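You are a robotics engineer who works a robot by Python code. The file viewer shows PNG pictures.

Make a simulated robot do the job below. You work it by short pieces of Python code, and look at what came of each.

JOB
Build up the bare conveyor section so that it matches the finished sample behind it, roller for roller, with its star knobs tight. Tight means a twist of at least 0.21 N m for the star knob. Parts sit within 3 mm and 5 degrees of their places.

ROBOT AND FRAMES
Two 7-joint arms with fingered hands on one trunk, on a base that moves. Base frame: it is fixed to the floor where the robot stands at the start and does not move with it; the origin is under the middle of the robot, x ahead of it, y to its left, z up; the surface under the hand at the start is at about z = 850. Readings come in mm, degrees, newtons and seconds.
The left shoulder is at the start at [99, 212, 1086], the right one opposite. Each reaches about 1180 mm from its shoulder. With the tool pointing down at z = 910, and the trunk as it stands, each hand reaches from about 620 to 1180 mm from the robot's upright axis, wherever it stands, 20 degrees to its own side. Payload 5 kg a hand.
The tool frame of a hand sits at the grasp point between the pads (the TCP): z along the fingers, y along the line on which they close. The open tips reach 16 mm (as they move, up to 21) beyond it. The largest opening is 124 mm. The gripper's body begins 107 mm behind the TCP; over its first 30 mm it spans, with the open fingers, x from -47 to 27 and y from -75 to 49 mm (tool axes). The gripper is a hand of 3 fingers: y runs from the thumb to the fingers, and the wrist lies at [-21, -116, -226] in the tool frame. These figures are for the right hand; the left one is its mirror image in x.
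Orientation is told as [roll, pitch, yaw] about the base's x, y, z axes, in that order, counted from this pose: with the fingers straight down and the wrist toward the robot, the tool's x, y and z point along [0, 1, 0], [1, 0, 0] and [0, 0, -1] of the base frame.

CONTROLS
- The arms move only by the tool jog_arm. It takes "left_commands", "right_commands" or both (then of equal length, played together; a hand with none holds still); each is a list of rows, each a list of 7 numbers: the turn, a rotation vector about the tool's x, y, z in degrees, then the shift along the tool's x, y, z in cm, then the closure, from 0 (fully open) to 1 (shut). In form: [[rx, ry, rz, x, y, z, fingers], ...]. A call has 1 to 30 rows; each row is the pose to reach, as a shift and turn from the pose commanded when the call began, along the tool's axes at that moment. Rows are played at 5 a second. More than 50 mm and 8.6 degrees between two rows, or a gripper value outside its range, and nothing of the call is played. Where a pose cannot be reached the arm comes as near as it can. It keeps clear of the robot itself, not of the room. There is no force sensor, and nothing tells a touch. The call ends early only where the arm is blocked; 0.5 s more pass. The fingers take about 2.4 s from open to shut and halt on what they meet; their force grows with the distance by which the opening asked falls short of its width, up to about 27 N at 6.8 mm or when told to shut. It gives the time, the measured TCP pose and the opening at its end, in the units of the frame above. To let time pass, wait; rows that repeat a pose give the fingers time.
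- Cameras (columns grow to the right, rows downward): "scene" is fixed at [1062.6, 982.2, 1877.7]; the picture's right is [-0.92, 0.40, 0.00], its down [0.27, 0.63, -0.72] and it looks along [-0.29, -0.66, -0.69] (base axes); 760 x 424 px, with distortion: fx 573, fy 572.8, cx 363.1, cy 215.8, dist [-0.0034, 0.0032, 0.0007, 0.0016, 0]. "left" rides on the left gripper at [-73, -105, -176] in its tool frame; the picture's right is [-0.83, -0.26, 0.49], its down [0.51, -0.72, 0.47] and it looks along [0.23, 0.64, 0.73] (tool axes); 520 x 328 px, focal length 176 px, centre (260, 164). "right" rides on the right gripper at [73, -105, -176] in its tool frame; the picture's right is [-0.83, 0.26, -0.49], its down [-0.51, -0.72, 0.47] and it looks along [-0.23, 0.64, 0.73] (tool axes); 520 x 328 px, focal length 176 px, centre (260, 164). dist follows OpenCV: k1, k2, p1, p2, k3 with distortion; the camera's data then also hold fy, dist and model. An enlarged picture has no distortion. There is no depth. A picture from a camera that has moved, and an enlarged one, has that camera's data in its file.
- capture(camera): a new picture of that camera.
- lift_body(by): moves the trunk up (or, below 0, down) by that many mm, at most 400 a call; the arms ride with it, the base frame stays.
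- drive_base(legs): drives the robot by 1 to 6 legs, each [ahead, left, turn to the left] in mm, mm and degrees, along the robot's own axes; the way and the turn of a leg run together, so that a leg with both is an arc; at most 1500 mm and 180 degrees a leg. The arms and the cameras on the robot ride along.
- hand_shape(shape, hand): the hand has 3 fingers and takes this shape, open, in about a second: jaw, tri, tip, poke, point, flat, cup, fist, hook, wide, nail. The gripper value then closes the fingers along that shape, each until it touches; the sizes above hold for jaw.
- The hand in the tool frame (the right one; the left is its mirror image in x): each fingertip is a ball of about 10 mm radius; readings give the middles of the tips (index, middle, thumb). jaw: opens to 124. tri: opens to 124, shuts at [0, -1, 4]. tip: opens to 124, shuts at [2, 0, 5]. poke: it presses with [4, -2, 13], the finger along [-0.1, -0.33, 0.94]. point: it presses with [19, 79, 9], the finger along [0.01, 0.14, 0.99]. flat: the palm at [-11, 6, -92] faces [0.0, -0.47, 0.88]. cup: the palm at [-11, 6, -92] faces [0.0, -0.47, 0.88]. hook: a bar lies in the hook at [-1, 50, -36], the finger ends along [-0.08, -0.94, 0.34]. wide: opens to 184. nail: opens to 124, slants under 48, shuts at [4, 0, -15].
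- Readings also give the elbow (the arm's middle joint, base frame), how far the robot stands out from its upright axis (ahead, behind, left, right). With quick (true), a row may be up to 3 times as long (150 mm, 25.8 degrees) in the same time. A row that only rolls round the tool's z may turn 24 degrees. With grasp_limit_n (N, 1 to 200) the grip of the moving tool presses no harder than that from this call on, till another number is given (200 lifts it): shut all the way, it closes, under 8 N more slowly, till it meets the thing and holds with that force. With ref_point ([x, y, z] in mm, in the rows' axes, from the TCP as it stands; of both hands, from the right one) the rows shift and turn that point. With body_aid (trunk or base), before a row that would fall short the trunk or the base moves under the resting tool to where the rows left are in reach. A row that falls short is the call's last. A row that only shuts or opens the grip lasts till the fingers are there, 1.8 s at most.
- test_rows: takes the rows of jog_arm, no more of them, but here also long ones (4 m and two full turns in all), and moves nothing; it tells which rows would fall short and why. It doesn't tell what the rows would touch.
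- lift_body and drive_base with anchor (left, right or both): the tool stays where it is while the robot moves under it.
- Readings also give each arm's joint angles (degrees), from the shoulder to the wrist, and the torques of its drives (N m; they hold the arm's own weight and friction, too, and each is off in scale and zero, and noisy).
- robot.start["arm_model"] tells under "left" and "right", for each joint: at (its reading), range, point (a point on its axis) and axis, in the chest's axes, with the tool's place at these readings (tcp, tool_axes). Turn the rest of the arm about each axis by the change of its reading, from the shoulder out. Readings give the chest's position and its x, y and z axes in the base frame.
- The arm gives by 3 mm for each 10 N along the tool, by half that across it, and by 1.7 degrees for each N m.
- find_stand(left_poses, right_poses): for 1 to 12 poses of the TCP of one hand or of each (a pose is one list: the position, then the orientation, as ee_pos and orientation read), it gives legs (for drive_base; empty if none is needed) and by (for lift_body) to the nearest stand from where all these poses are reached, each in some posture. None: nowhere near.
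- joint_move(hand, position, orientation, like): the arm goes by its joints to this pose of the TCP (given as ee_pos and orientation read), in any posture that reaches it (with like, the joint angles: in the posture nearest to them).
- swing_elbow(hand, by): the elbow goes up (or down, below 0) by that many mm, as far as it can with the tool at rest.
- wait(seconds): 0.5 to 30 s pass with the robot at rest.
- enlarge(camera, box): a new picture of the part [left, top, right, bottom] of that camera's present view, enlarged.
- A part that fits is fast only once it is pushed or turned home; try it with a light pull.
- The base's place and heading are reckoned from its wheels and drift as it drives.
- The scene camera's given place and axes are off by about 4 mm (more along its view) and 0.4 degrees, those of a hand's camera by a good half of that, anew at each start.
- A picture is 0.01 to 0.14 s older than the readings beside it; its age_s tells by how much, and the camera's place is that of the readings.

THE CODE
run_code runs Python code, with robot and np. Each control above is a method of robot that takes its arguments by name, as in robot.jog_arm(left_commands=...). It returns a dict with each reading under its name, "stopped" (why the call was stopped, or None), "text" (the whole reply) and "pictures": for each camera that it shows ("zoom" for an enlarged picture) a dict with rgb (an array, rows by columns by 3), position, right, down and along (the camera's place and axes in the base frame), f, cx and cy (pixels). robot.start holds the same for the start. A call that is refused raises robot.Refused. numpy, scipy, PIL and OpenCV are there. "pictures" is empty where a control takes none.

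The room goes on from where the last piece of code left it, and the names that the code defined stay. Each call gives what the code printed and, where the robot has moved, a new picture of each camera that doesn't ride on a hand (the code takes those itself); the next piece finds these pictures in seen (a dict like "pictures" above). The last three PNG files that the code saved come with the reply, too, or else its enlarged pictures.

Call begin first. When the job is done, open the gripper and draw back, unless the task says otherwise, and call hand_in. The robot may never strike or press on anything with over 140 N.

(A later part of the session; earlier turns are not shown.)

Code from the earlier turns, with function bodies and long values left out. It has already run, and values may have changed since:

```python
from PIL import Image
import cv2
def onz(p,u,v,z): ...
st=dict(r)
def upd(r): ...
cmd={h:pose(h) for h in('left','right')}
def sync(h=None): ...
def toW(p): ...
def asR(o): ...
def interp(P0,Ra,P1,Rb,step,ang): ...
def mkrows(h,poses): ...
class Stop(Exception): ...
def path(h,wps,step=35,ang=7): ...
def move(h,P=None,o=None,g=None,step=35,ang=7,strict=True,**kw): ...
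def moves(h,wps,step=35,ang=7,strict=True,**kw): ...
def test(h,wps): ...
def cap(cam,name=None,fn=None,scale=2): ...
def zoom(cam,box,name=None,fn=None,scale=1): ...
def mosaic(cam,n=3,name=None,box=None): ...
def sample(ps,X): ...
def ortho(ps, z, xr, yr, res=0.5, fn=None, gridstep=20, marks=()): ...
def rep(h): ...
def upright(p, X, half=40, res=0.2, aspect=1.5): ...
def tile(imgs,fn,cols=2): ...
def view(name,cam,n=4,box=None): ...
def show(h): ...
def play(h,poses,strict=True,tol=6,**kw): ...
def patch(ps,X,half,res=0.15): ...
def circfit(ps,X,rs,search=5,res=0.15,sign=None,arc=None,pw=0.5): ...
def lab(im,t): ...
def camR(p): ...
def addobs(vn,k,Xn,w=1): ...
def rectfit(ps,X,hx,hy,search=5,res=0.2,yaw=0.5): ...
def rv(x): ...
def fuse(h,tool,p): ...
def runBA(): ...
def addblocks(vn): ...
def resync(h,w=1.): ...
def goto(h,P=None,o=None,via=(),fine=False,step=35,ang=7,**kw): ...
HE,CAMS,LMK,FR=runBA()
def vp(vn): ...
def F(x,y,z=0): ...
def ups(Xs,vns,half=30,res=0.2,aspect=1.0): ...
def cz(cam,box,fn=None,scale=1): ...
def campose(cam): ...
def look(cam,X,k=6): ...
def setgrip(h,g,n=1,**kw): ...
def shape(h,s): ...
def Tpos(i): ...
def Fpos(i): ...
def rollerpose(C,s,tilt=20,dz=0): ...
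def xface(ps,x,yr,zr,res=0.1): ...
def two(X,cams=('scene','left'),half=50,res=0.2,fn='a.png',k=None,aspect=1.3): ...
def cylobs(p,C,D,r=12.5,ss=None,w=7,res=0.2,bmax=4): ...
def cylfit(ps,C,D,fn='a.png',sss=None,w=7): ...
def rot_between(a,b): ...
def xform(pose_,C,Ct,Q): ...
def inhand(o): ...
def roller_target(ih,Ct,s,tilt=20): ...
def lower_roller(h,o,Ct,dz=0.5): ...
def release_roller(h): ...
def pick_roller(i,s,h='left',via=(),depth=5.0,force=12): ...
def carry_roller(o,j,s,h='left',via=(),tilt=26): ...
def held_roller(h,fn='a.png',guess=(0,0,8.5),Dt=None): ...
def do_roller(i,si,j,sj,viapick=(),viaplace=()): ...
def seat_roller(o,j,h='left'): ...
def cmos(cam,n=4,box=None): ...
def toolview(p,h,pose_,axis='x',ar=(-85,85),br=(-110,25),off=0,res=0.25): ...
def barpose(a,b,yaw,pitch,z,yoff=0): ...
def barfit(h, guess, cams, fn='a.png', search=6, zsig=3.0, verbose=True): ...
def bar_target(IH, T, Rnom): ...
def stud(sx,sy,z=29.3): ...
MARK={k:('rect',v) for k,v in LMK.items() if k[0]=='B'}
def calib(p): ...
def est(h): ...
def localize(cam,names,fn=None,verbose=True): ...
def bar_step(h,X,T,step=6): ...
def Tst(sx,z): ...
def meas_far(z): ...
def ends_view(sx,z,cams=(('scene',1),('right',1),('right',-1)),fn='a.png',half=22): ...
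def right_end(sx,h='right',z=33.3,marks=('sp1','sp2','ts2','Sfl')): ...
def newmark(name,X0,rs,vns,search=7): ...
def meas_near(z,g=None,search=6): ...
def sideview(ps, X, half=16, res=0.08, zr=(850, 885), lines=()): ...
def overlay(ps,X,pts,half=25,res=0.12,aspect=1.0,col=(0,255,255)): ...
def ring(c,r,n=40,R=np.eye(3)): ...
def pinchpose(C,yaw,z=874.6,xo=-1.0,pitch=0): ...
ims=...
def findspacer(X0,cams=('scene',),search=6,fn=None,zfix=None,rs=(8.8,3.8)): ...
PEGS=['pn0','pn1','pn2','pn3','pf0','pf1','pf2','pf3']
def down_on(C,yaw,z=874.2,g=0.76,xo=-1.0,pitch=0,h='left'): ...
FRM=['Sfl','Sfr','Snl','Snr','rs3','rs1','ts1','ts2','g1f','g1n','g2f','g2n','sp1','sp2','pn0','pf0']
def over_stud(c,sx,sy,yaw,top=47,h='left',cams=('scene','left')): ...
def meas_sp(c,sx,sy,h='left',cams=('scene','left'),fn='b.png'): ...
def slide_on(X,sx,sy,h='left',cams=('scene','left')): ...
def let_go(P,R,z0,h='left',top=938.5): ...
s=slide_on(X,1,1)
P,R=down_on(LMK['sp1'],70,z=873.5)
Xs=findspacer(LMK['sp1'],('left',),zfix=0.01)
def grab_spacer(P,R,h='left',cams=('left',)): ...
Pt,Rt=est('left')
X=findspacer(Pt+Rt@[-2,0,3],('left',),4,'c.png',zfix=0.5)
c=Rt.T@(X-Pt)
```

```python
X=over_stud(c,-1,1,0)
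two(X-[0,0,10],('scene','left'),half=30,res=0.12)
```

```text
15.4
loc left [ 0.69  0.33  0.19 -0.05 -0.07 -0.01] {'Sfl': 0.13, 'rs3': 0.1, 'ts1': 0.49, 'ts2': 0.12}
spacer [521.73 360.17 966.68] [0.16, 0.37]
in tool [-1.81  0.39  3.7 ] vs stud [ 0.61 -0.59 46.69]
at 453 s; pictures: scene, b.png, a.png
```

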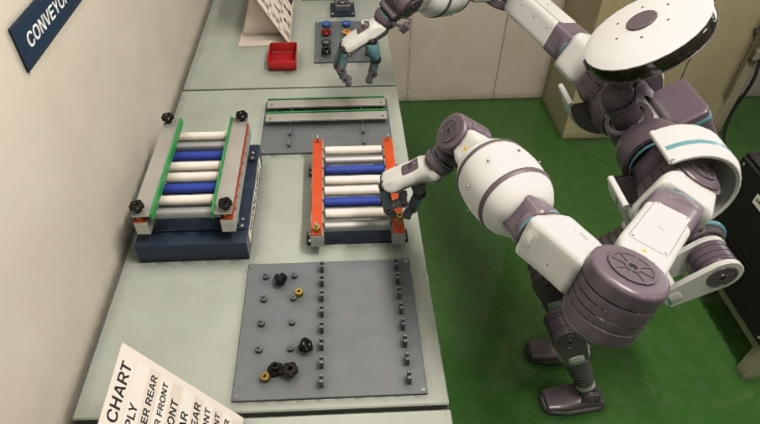

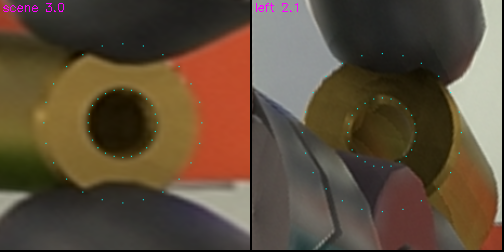

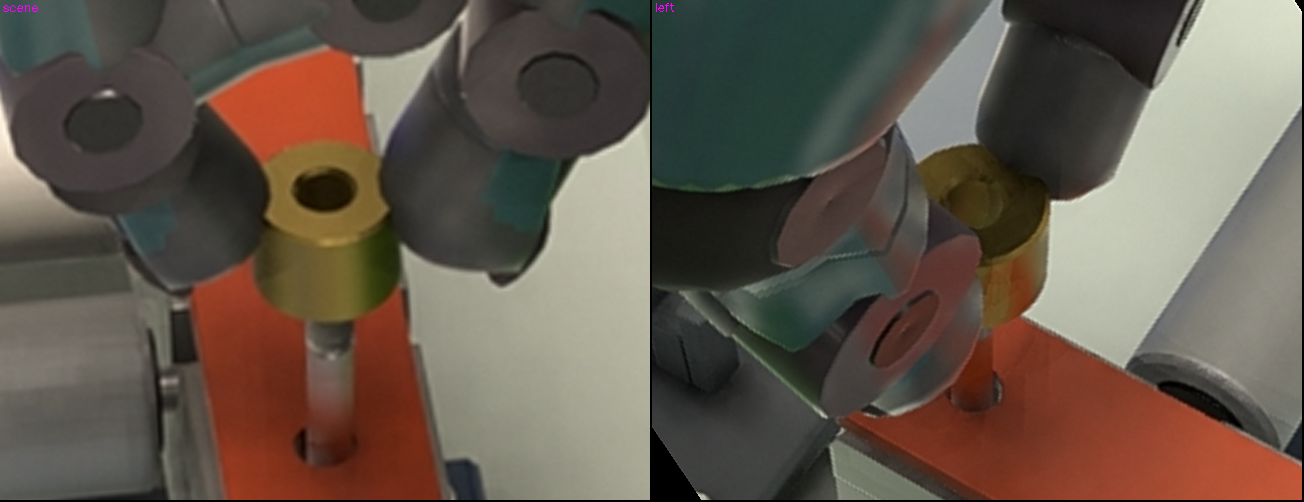

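```python
s=slide_on(X,-1,1)
```

```text
15.4
at 455 s; pictures: scene, a.png
```

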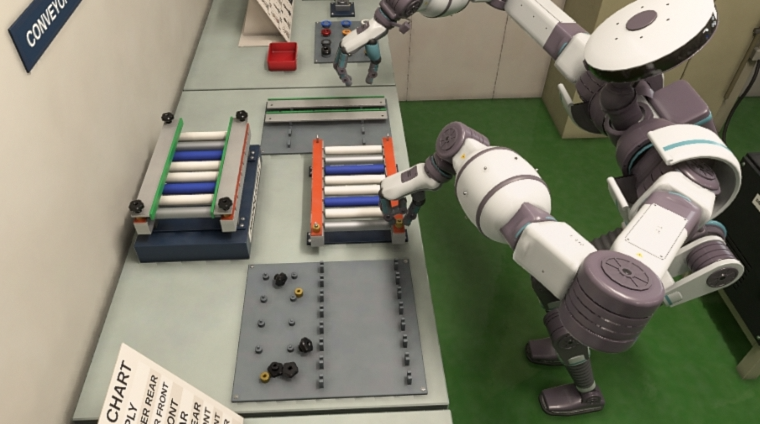

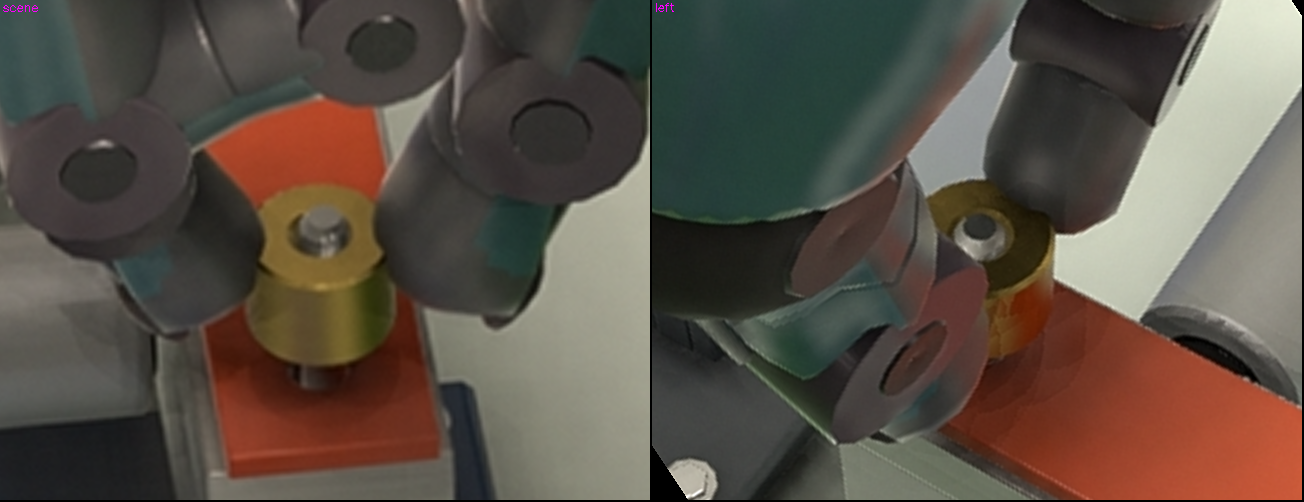

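```python
let_go(*s)
goto('right',[660,-290,1020],[0,10,0])
SP2=findspacer(LMK['sp2'],zfix=0.01)
MARK.pop('sp2');TRAYM=['ts2']+PEGS
P,R=down_on(LMK['sp2'],-62,z=873.7)
Xs=findspacer(LMK['sp2'],('left',),zfix=0.01);Pt,Rt=est('left');print(Rt.T@(Xs-Pt))
two(LMK['sp2'],('scene','left'),half=35,res=0.14)
```

```text
spacer [753.74 499.1  872.15] [0.0]
loc left [ 0.27 -0.1   0.02 -0.02 -0.   -0.01] {'pn0': 0.07, 'pn2': 0.16, 'pf2': 0.28}
[-0.22 -0.39  1.36] 29.5 [[-2.0, 24.0, 5.1], [13.0, -4.1, -57.6], [0.2, -24.5, 4.2]]
spacer [754.38 498.77 872.15] [0.0]
[-0.38  0.09  2.91]
at 467 s; pictures: scene, a.png
```

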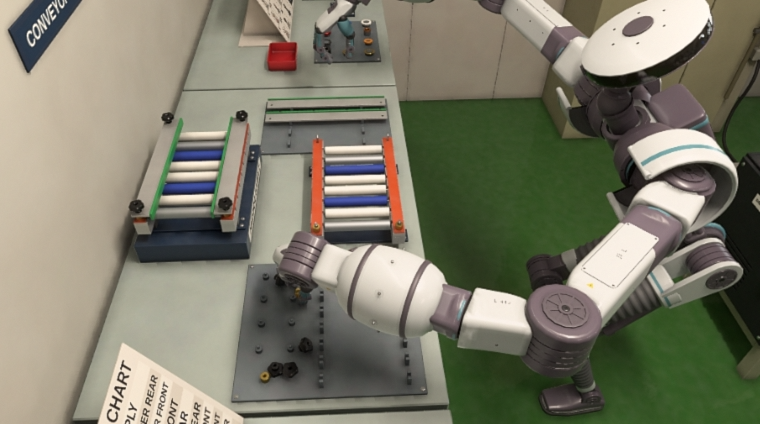

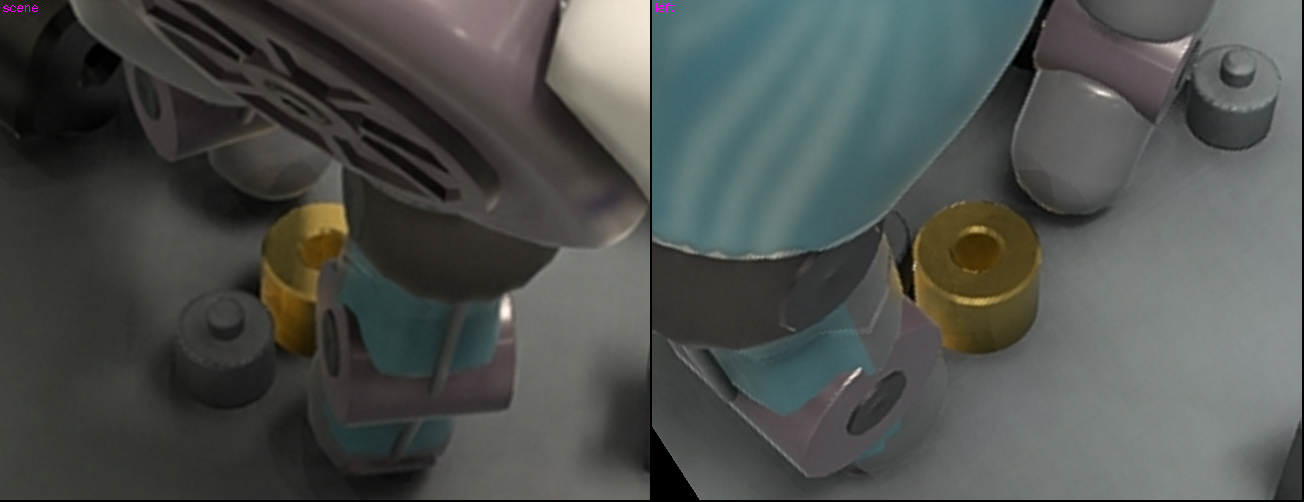

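```python
def grab_spacer(P,R,h='left',cams=('left',)):
    move(h,P+[0,0,-0.7],R)
    setgrip(h,1,1,grasp_limit_n=6);setgrip(h,1,3);print(st[h+'_finger_gap'],st[h+'_fingertips'])
    move(h,P+[0,0,28],R,step=7);t=np.array(st[h+'_fingertips']);w=t[0,1]-t[2,1];print(w)
    if not 29<w<38: raise Stop('no spacer')
    Pt,Rt=est(h);X=findspacer(Pt+Rt@[-2,0,3],cams,4,'c.png',zfix=0.5);c=Rt.T@(X-Pt);print(c);return c
def meas_sp(c,sx,sy,h='left',cams=('scene','left'),fn='b.png'):
    me='S%s%s'%('f' if sx>0 else 'n','l' if sy>0 else 'r')
    for k in cams:
        if k!='scene':localize(k,[m for m in FRM if m in MARK and m!=me])
    Pt,Rt=est(h)
    X=findspacer(Pt+Rt@c,cams,3.5,fn,zfix=1.0);print('in tool',Rt.T@(X-Pt),'vs stud',X-stud(sx,sy,0));return X
c=grab_spacer(P,R)
X=over_stud(c,1,-1,-15,cams=('scene','left','right'))
two(X-[0,0,10],('scene','left','right'),half=30,res=0.15)
```

```text
9.7 [[-1.7, 16.7, 6.5], [13.5, -4.1, -64.9], [-0.2, -15.6, 3.4]]
32.3
spacer [755.81 496.81 898.01] [0.0]
[-0.68  1.13  3.  ]
9.5
loc left [ 0.67  0.66 -0.19  0.02 -0.05  0.03] {'rs3': 0.12, 'ts2': 0.13, 'g1f': 0.01, 'g2f': 0.07, 'pf0': 0.22}
loc right [ 0.24  0.01 -0.53  0.03 -0.   -0.  ] {'rs3': 0.12, 'g1f': 0.1, 'g1n': 0.06, 'g2f': 0.1, 'g2n': 0.08}
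spacer [719.85  19.64 967.57] [0.18, 0.68, 0.29]
in tool [-0.31  0.9   3.15] vs stud [ 0.72  0.59 47.57]
at 475 s; pictures: scene, c.png, b.png, a.png
```

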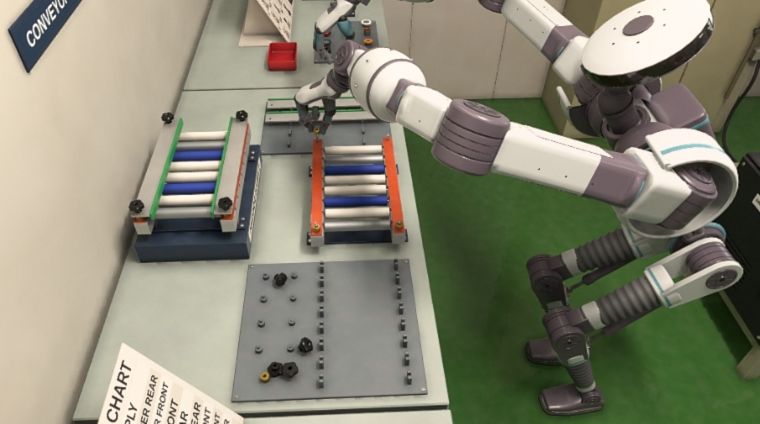

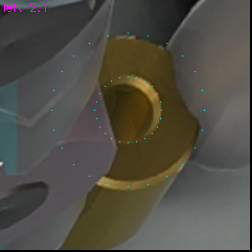

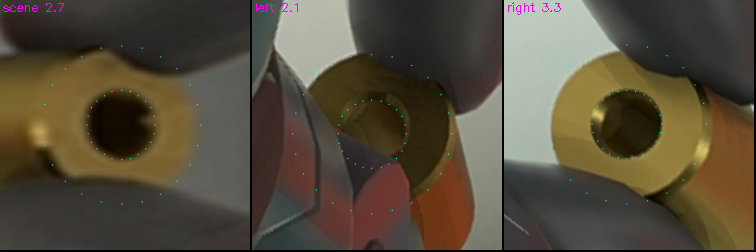

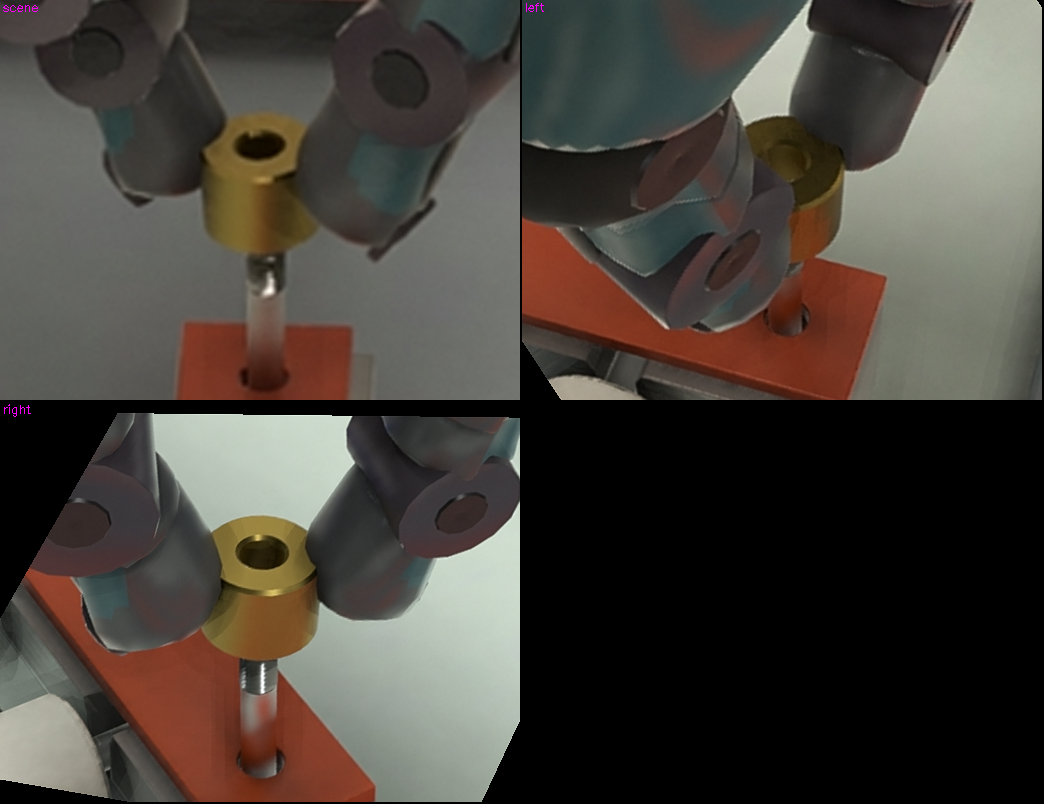

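```python
s=slide_on(X,1,-1,cams=('scene','right'))
```

```text
9.4
at 477 s; pictures: scene, a.png
```

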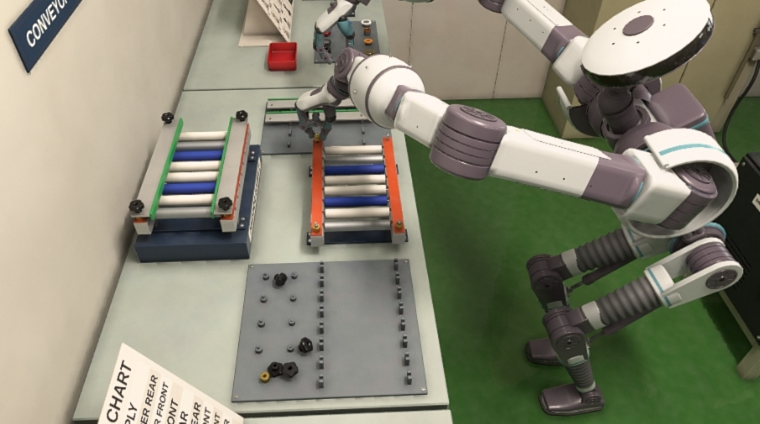

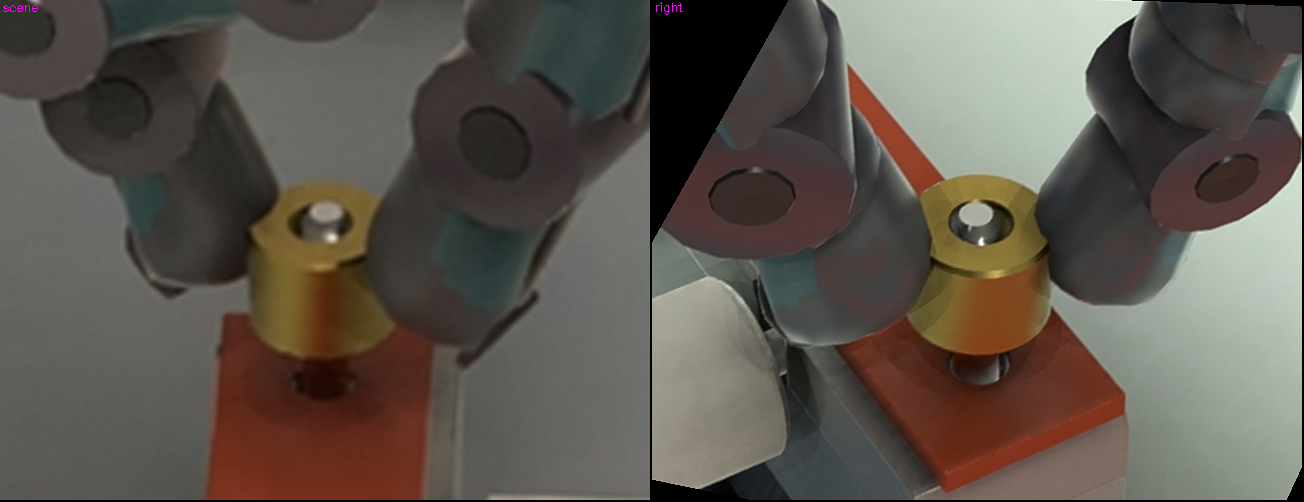

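```python
let_go(*s)
goto('left',[680,620,1000],[0,0,30],via=[([660,300,1000],[0,0,0])])
p=calib(cap('left',fn='a.png'));cp=campose('scene')
print(onz(cp,243,420,850),[onz(cp,123,345,z) for z in(1000,1100,1200)])
PCH=p
```

```text
[846.8  786.82 850.  ] [array([1046.69,  713.65, 1000.  ]), array([1000.17,  781.32, 1100.  ]), array([ 953.65,  848.99, 1200.  ])]
at 486 s; pictures: scene, a.png
```

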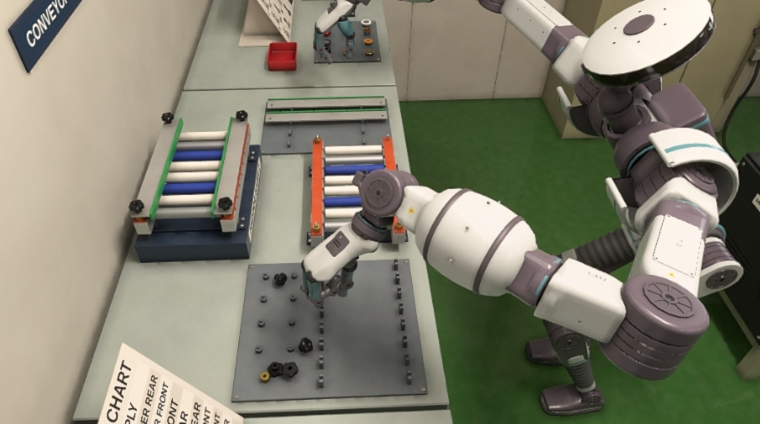

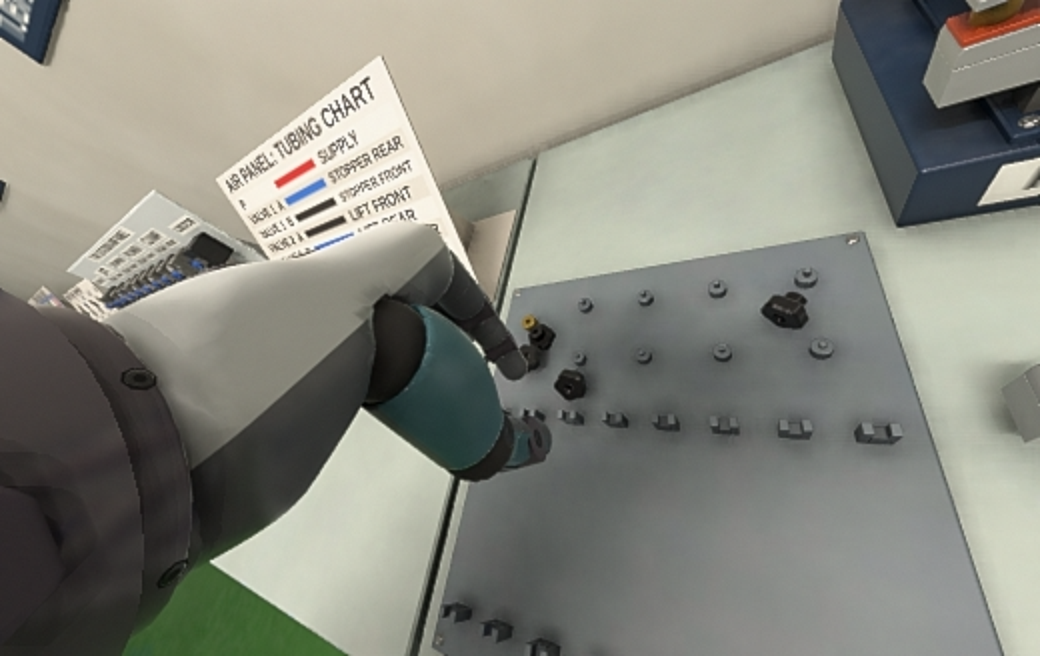

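```python
SP4=findspacer(LMK['sp4'],zfix=0.01);SP4[2]=872
MARK.pop('sp4')
P,R=down_on(SP4,-46,z=873.7)
Xs=findspacer(SP4,('left',),zfix=0.01);Pt,Rt=est('left');print(Rt.T@(Xs-Pt))
two(SP4,('scene','left'),half=35,res=0.14)
```

```text
spacer [811.17 708.22 871.64] [0.0]
loc left [ 0.29 -0.    0.12 -0.05 -0.    0.03] {'ts2': 0.22, 'pn0': 0.1, 'pn1': 0.15, 'pn2': 0.1, 'pn3': 0.08, 'pf0': 0.14, 'pf1': 0.23, 'pf2': 0.22, 'pf3': 0.12}
[1.2  0.63 1.66] 29.7 [[-0.4, 25.4, 5.0], [12.9, -4.2, -57.4], [1.1, -25.4, 4.0]]
spacer [810.73 708.12 872.  ] [0.0]
[-2.69 -0.62  3.35]
at 492 s; pictures: scene, a.png
```

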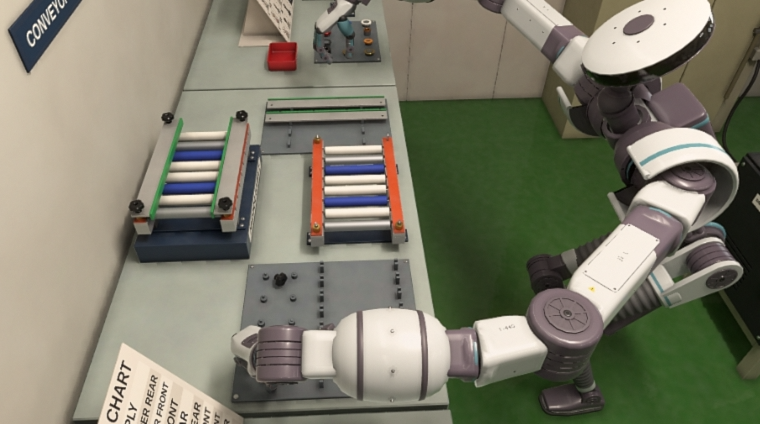

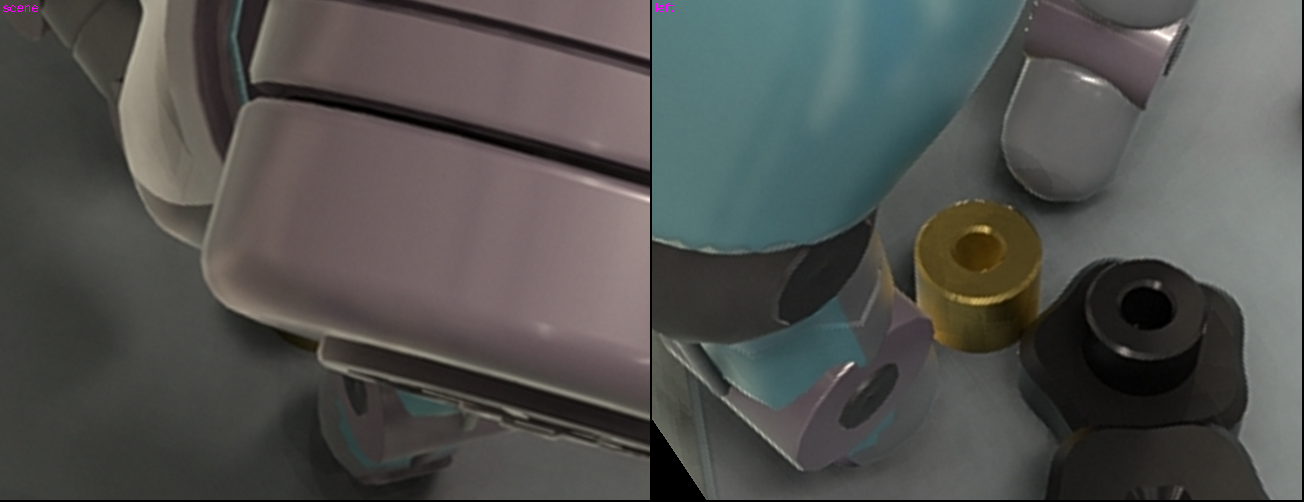

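```python
P=P+R@[-1.9,-0.3,0]
move('left',P+[0,0,2],R)
c=grab_spacer(P,R)
goto('right',[640,-290,1020],[0,10,-15])
X=over_stud(c,-1,-1,-15,cams=('scene','left','right'))
two(X-[0,0,10],('scene','left','right'),half=30,res=0.15)
```

```text
14.4 [[-2.7, 10.8, 2.9], [13.4, -4.1, -64.2], [-0.8, -11.5, 2.2]]
14.9
Traceback (most recent call last):
  File "code82", line 4, in <module>
    c=grab_spacer(P,R)
  File "code78", line 6, in grab_spacer
    if not 29<w<38: raise Stop('no spacer')
                    ^^^^^^^^^^^^^^^^^^^^^^^
Stop: no spacer
at 497 s; pictures: scene
```

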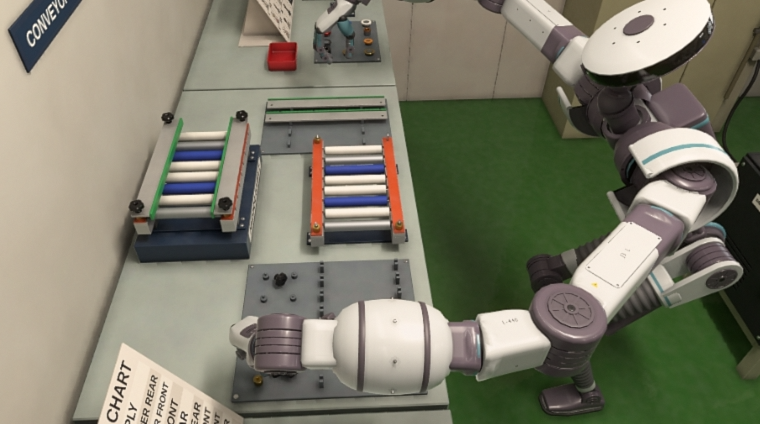

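```python
setgrip('left',0.76,1)
goto('left',[740,680,980],[0,0,30],via=[(P+[0,0,100],R)])
localize('left',TRAYM)
m=cmos('left',5,(230,100,400,260))
a=ortho(m,872,(700,870),(600,760),0.25,gridstep=10)
ms=cmos('scene',6,(230,330,330,400));b=ortho(ms,872,(700,870),(600,760),0.25,gridstep=10)
tile([a,b],'a.png',2)
```

```text
loc left [ 0.22 -0.64  0.32 -0.08 -0.03  0.01] {'pn0': 0.12, 'pn1': 0.09, 'pn2': 0.16, 'pn3': 2.87, 'pf0': 0.08, 'pf1': 0.12, 'pf2': 0.17, 'pf3': 0.12}
at 504 s; pictures: scene, a.png
```

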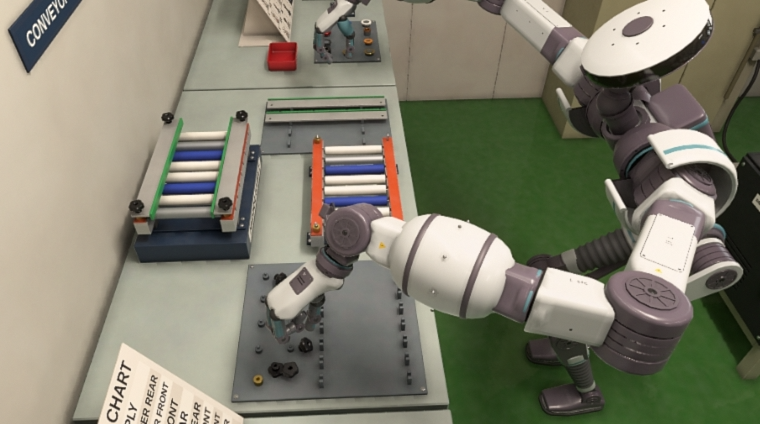

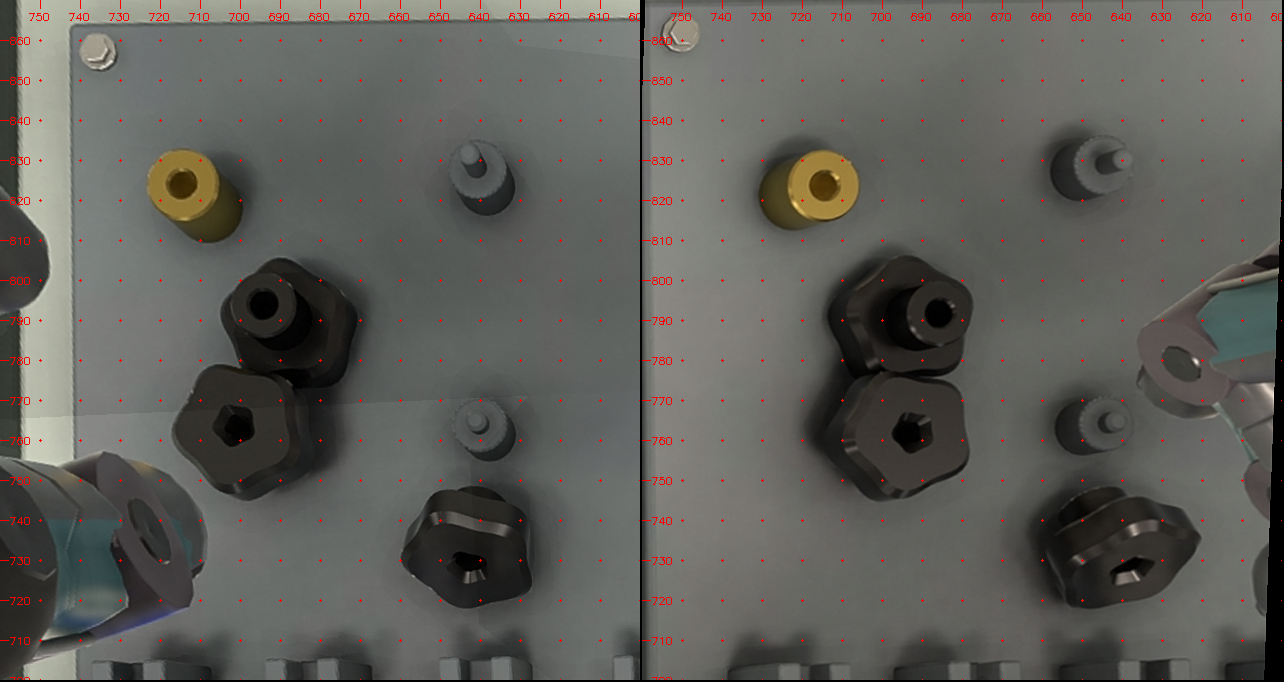

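```python
SP4=findspacer([824,714.5,872],('scene','left'),zfix=0.01)
shape('left','tri')
P,R=down_on(SP4+[-1,1,0],-40,z=873.7,xo=0)
Xs=findspacer(SP4,('left',),zfix=0.01);Pt,Rt=est('left');print(Rt.T@(Xs-Pt))
two(SP4,('scene','left'),half=35,res=0.14)
```

```text
spacer [823.82 714.72 872.  ] [0.15, 0.32]
loc left [-0.15 -0.27  0.48 -0.06  0.03  0.  ] {'ts2': 0.07, 'pn0': 0.16, 'pn1': 0.17, 'pn2': 0.17, 'pn3': 0.05, 'pf0': 0.15, 'pf1': 0.22, 'pf2': 0.11, 'pf3': 0.16}
[-0.34 -0.08  0.77] 29.1 [[-11.9, 25.9, 4.7], [11.9, 24.0, 4.3], [0.2, -25.7, 3.7]]
spacer [823.45 714.45 872.  ] [0.0]
[-0.28  1.52  2.46]
at 511 s; pictures: scene, a.png
```

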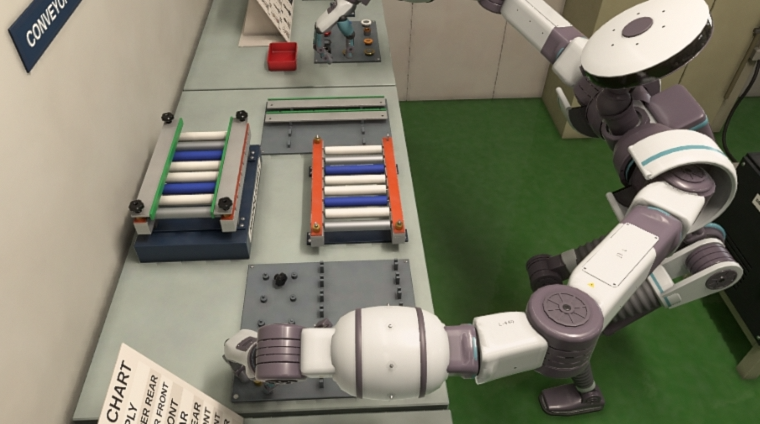

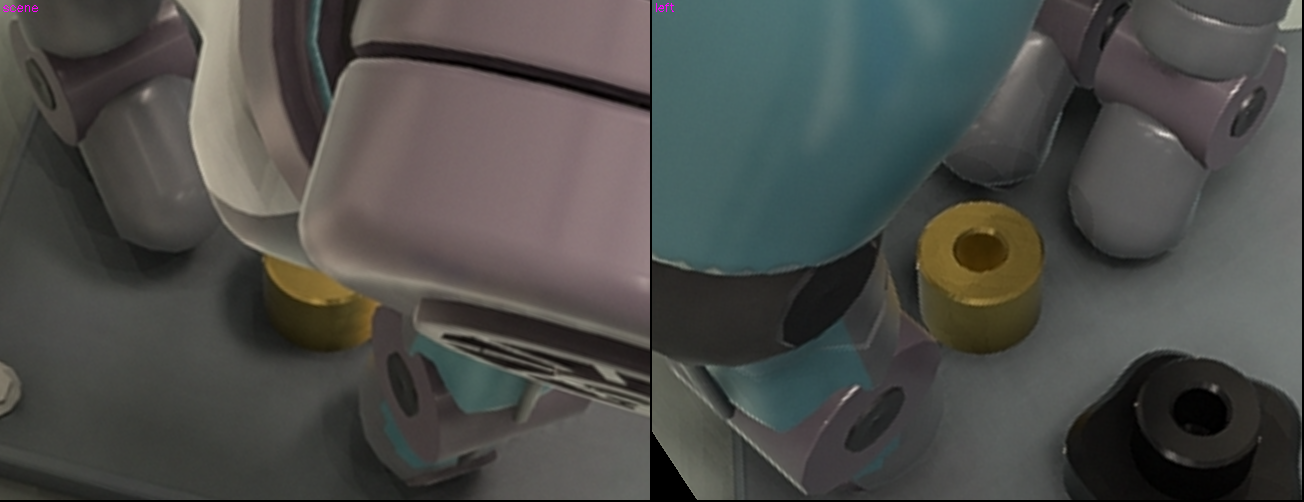

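```python
setgrip('left',1,1,grasp_limit_n=6);setgrip('left',1,3);print(st['left_finger_gap'],st['left_fingertips'])
move('left',P+[0,0,28],R,step=7);print(st['left_finger_gap'],st['left_fingertips'])
Pt,Rt=est('left');X=findspacer(Pt+Rt@[0,2,2.5],('left',),4,'c.png',zfix=0.5);c=Rt.T@(X-Pt);print(c)
two(X,('scene','left'),half=30,res=0.12)
```

```text
4.9 [[-13.2, 11.1, 4.7], [12.7, 12.0, 5.0], [0.8, -16.1, 4.1]]
4.9 [[-12.8, 12.1, 5.7], [12.7, 12.0, 5.0], [0.0, -14.6, 4.6]]
spacer [821.28 714.41 898.72] [0.0]
[-0.78  0.43  2.51]
at 514 s; pictures: scene, c.png, a.png
```

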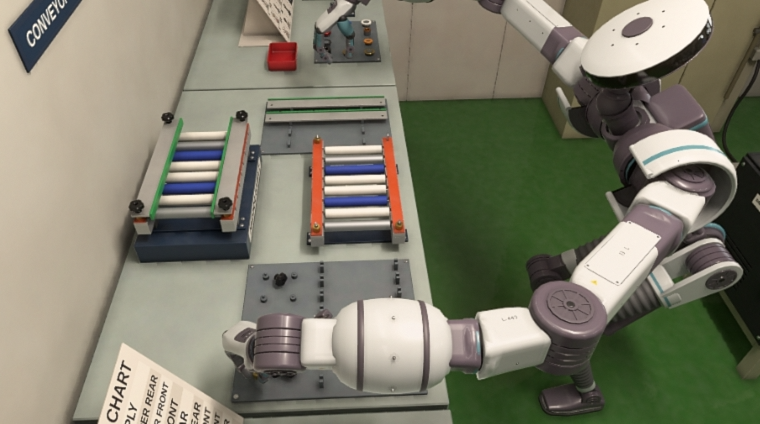

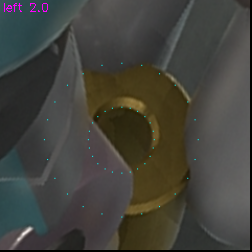

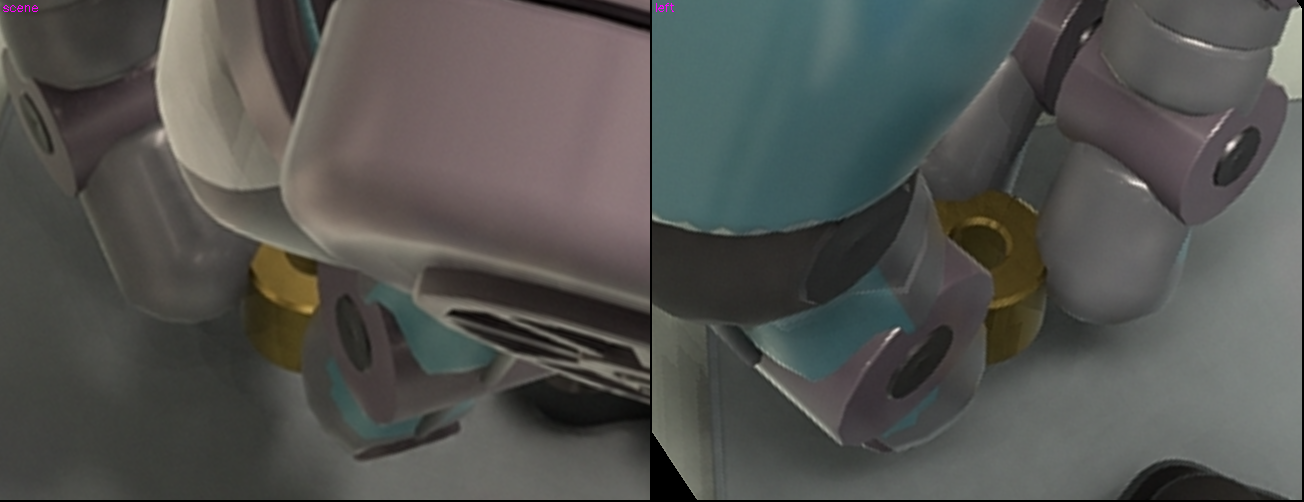

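```python
c=np.array([0,1.2,2.7])
P0=cmd['left'][0];move('left',[P0[0]-20,P0[1]-10,990])
goto('right',[620,-290,1020],[0,10,5])
X=over_stud(c,-1,-1,-10,cams=('scene','left','right'))
two(X-[0,0,10],('scene','left','right'),half=30,res=0.15)
```

```text
4.2
loc left [-0.36  0.88 -0.96  0.12  0.05  0.01] {'rs3': 0.1, 'rs1': 0.14, 'g1f': 0.46, 'g1n': 0.34, 'g2n': 0.4}
loc right [-0.14 -0.36 -0.12 -0.02 -0.01 -0.01] {'Sfr': 0.04, 'rs3': 0.2, 'rs1': 0.05, 'g1f': 0.07, 'g1n': 0.02, 'g2f': 0.05, 'g2n': 0.0}
spacer [526.05  17.82 966.78] [0.14, 0.32]
in tool [0.07 1.88 3.05] vs stud [ 0.91  1.04 46.78]
at 523 s; pictures: scene, b.png, a.png
```

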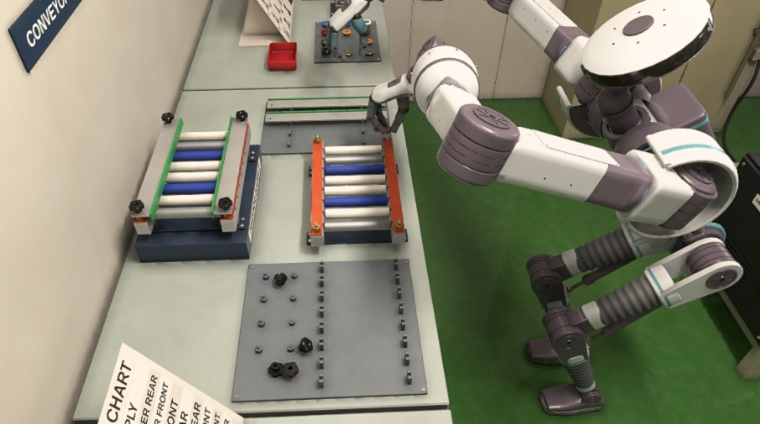

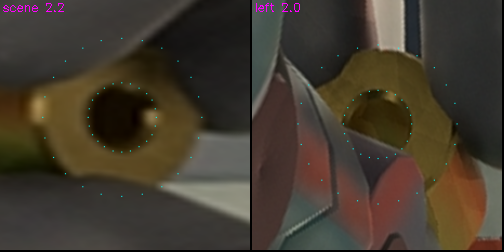

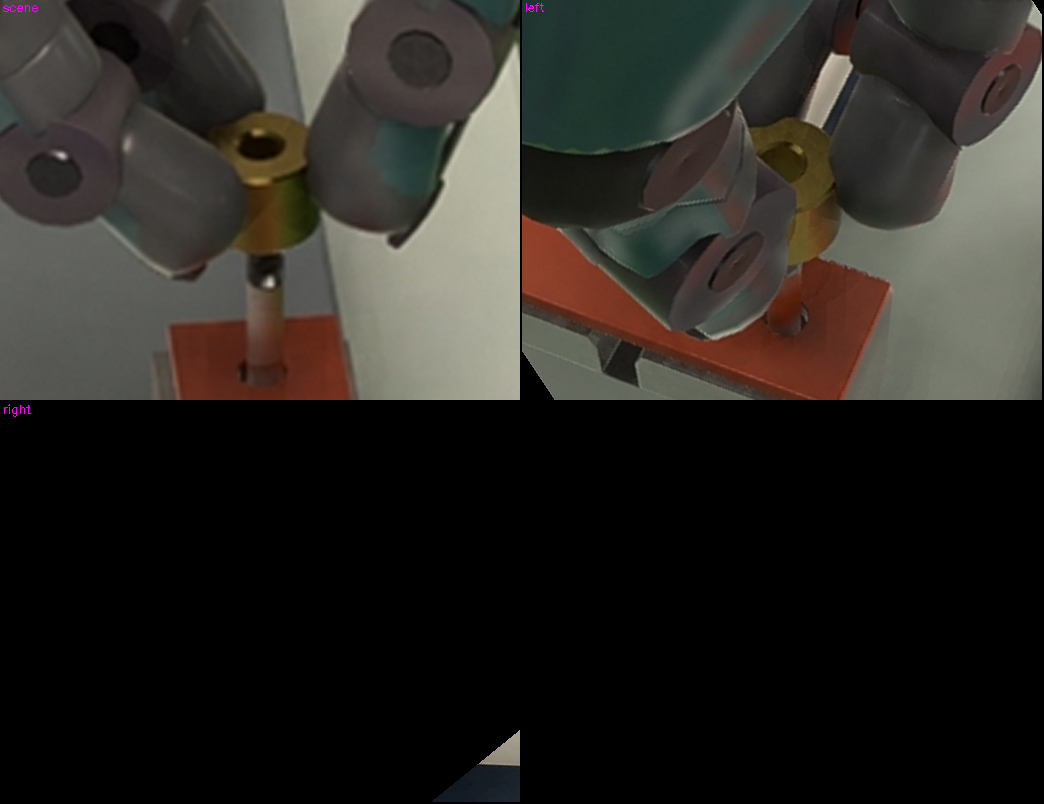

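```python
s=slide_on(X-[0.4,0,0],-1,-1)
```

```text
3.9
at 525 s; pictures: scene, a.png
```

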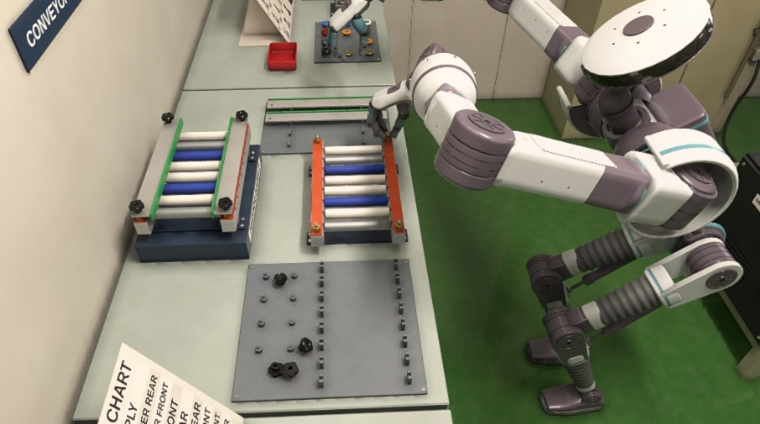

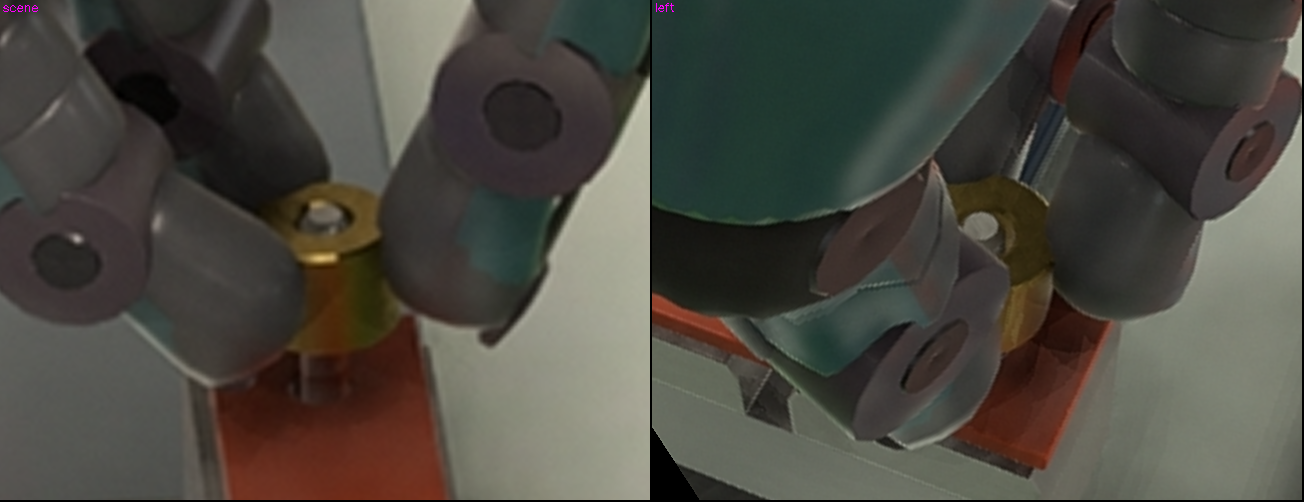

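```python
let_go(*s,top=939.5)
goto('left',[740,520,1000],[0,0,-20],via=[([600,300,1010],[0,0,0])])
localize('left',FRM+PEGS)
ims=[]
for sx,sy in((1,1),(-1,1),(1,-1),(-1,-1)):
    X=stud(sx,sy,12);ims.append(overlay(look('scene',X),X,ring(stud(sx,sy,16),9)+ring(stud(sx,sy,4),9),25,0.15))
tile(ims,'a.png',4)
p=look('left',[925,365,965],4);Image.fromarray(upright(p,[925,365,965],45,0.15,1.3)).save('b.png')
pl=p
goto('right',[760,-200,1000],[0,10,-100]);localize('right',FRM)
ims=[upright(look('right',X,4),X,35,0.15,1.3) for X in([880,-185,872],[880,-260,872])]
tile(ims,'c.png',2)
```

```text
Traceback (most recent call last):
  File "code88", line 4, in <module>
    localize('left',FRM+PEGS)
    ~~~~~~~~^^^^^^^^^^^^^^^^^
  File "code49", line 21, in localize
    kind,X=MARK[k];u,v=proj(cp,X)
           ~~~~^^^
KeyError: 'sp1'
at 534 s; pictures: scene, 1596_zoom.png, 1597_zoom.png, 1598_zoom.png
```

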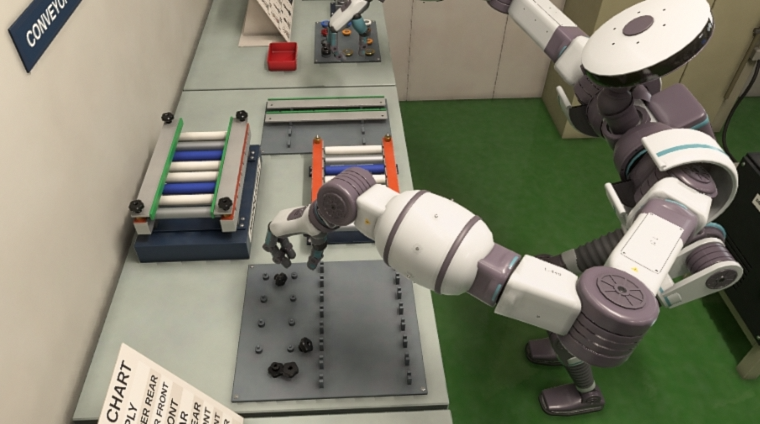

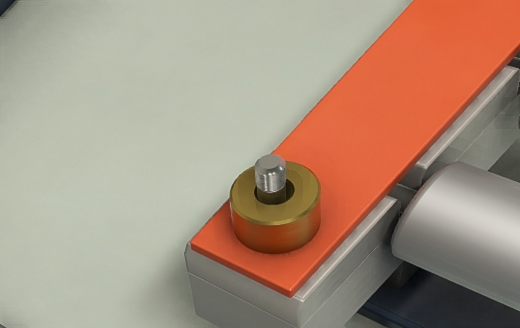

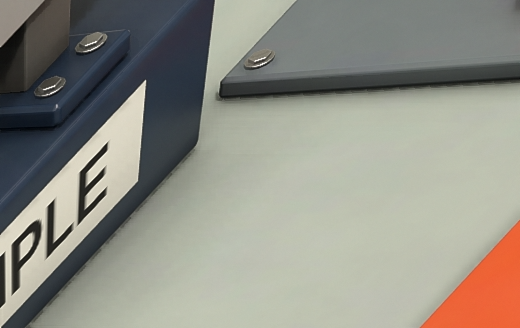

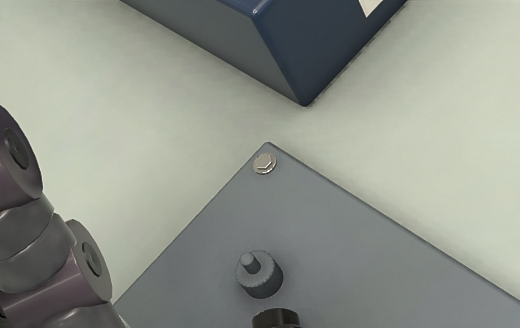

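```python
FRM=[m for m in FRM if m in MARK]
localize('left',FRM+PEGS)
p=look('left',[925,365,975],3);Image.fromarray(upright(p,[925,365,975],45,0.15,1.3)).save('b.png')
goto('left',[690,640,1000],[0,0,-20])
ims=[]
for sx,sy in((1,1),(-1,1),(1,-1),(-1,-1)):
    X=stud(sx,sy,12);ims.append(overlay(look('scene',X),X,ring(stud(sx,sy,16),9)+ring(stud(sx,sy,4),9),25,0.15))
tile(ims,'a.png',4)
def samp(cam,x0):
    return None
ps=[look('scene',X,6) for X in([925,370,975],)]
ys=370.
xs=np.arange(990,880,-0.12);zs=np.arange(1030,940,-0.12);Z,Xg=np.meshgrid(zs,xs,indexing='ij')
ims=[sample(q,np.stack([Xg,np.full_like(Z,y),Z],-1)) for q,y in((ps,378),([p],378))]
for im in ims:
    for z in range(940,1030,10):
        for x in range(880,990,10): cv2.drawMarker(im,(int((990-x)/.12),int((1030-z)/.12)),(255,0,0),cv2.MARKER_CROSS,4,1)
tile(ims,'c.png',2)
```

```text
loc left [ 0.55  0.66 -0.04  0.01 -0.03  0.  ] {'Sfl': 0.3, 'rs3': 1.37, 'ts2': 0.12, 'pn0': 0.02, 'pf0': 0.1, 'pn1': 0.11, 'pn2': 0.07, 'pn3': 0.05, 'pf1': 0.1}
at 535 s; pictures: scene, b.png, a.png, c.png
```

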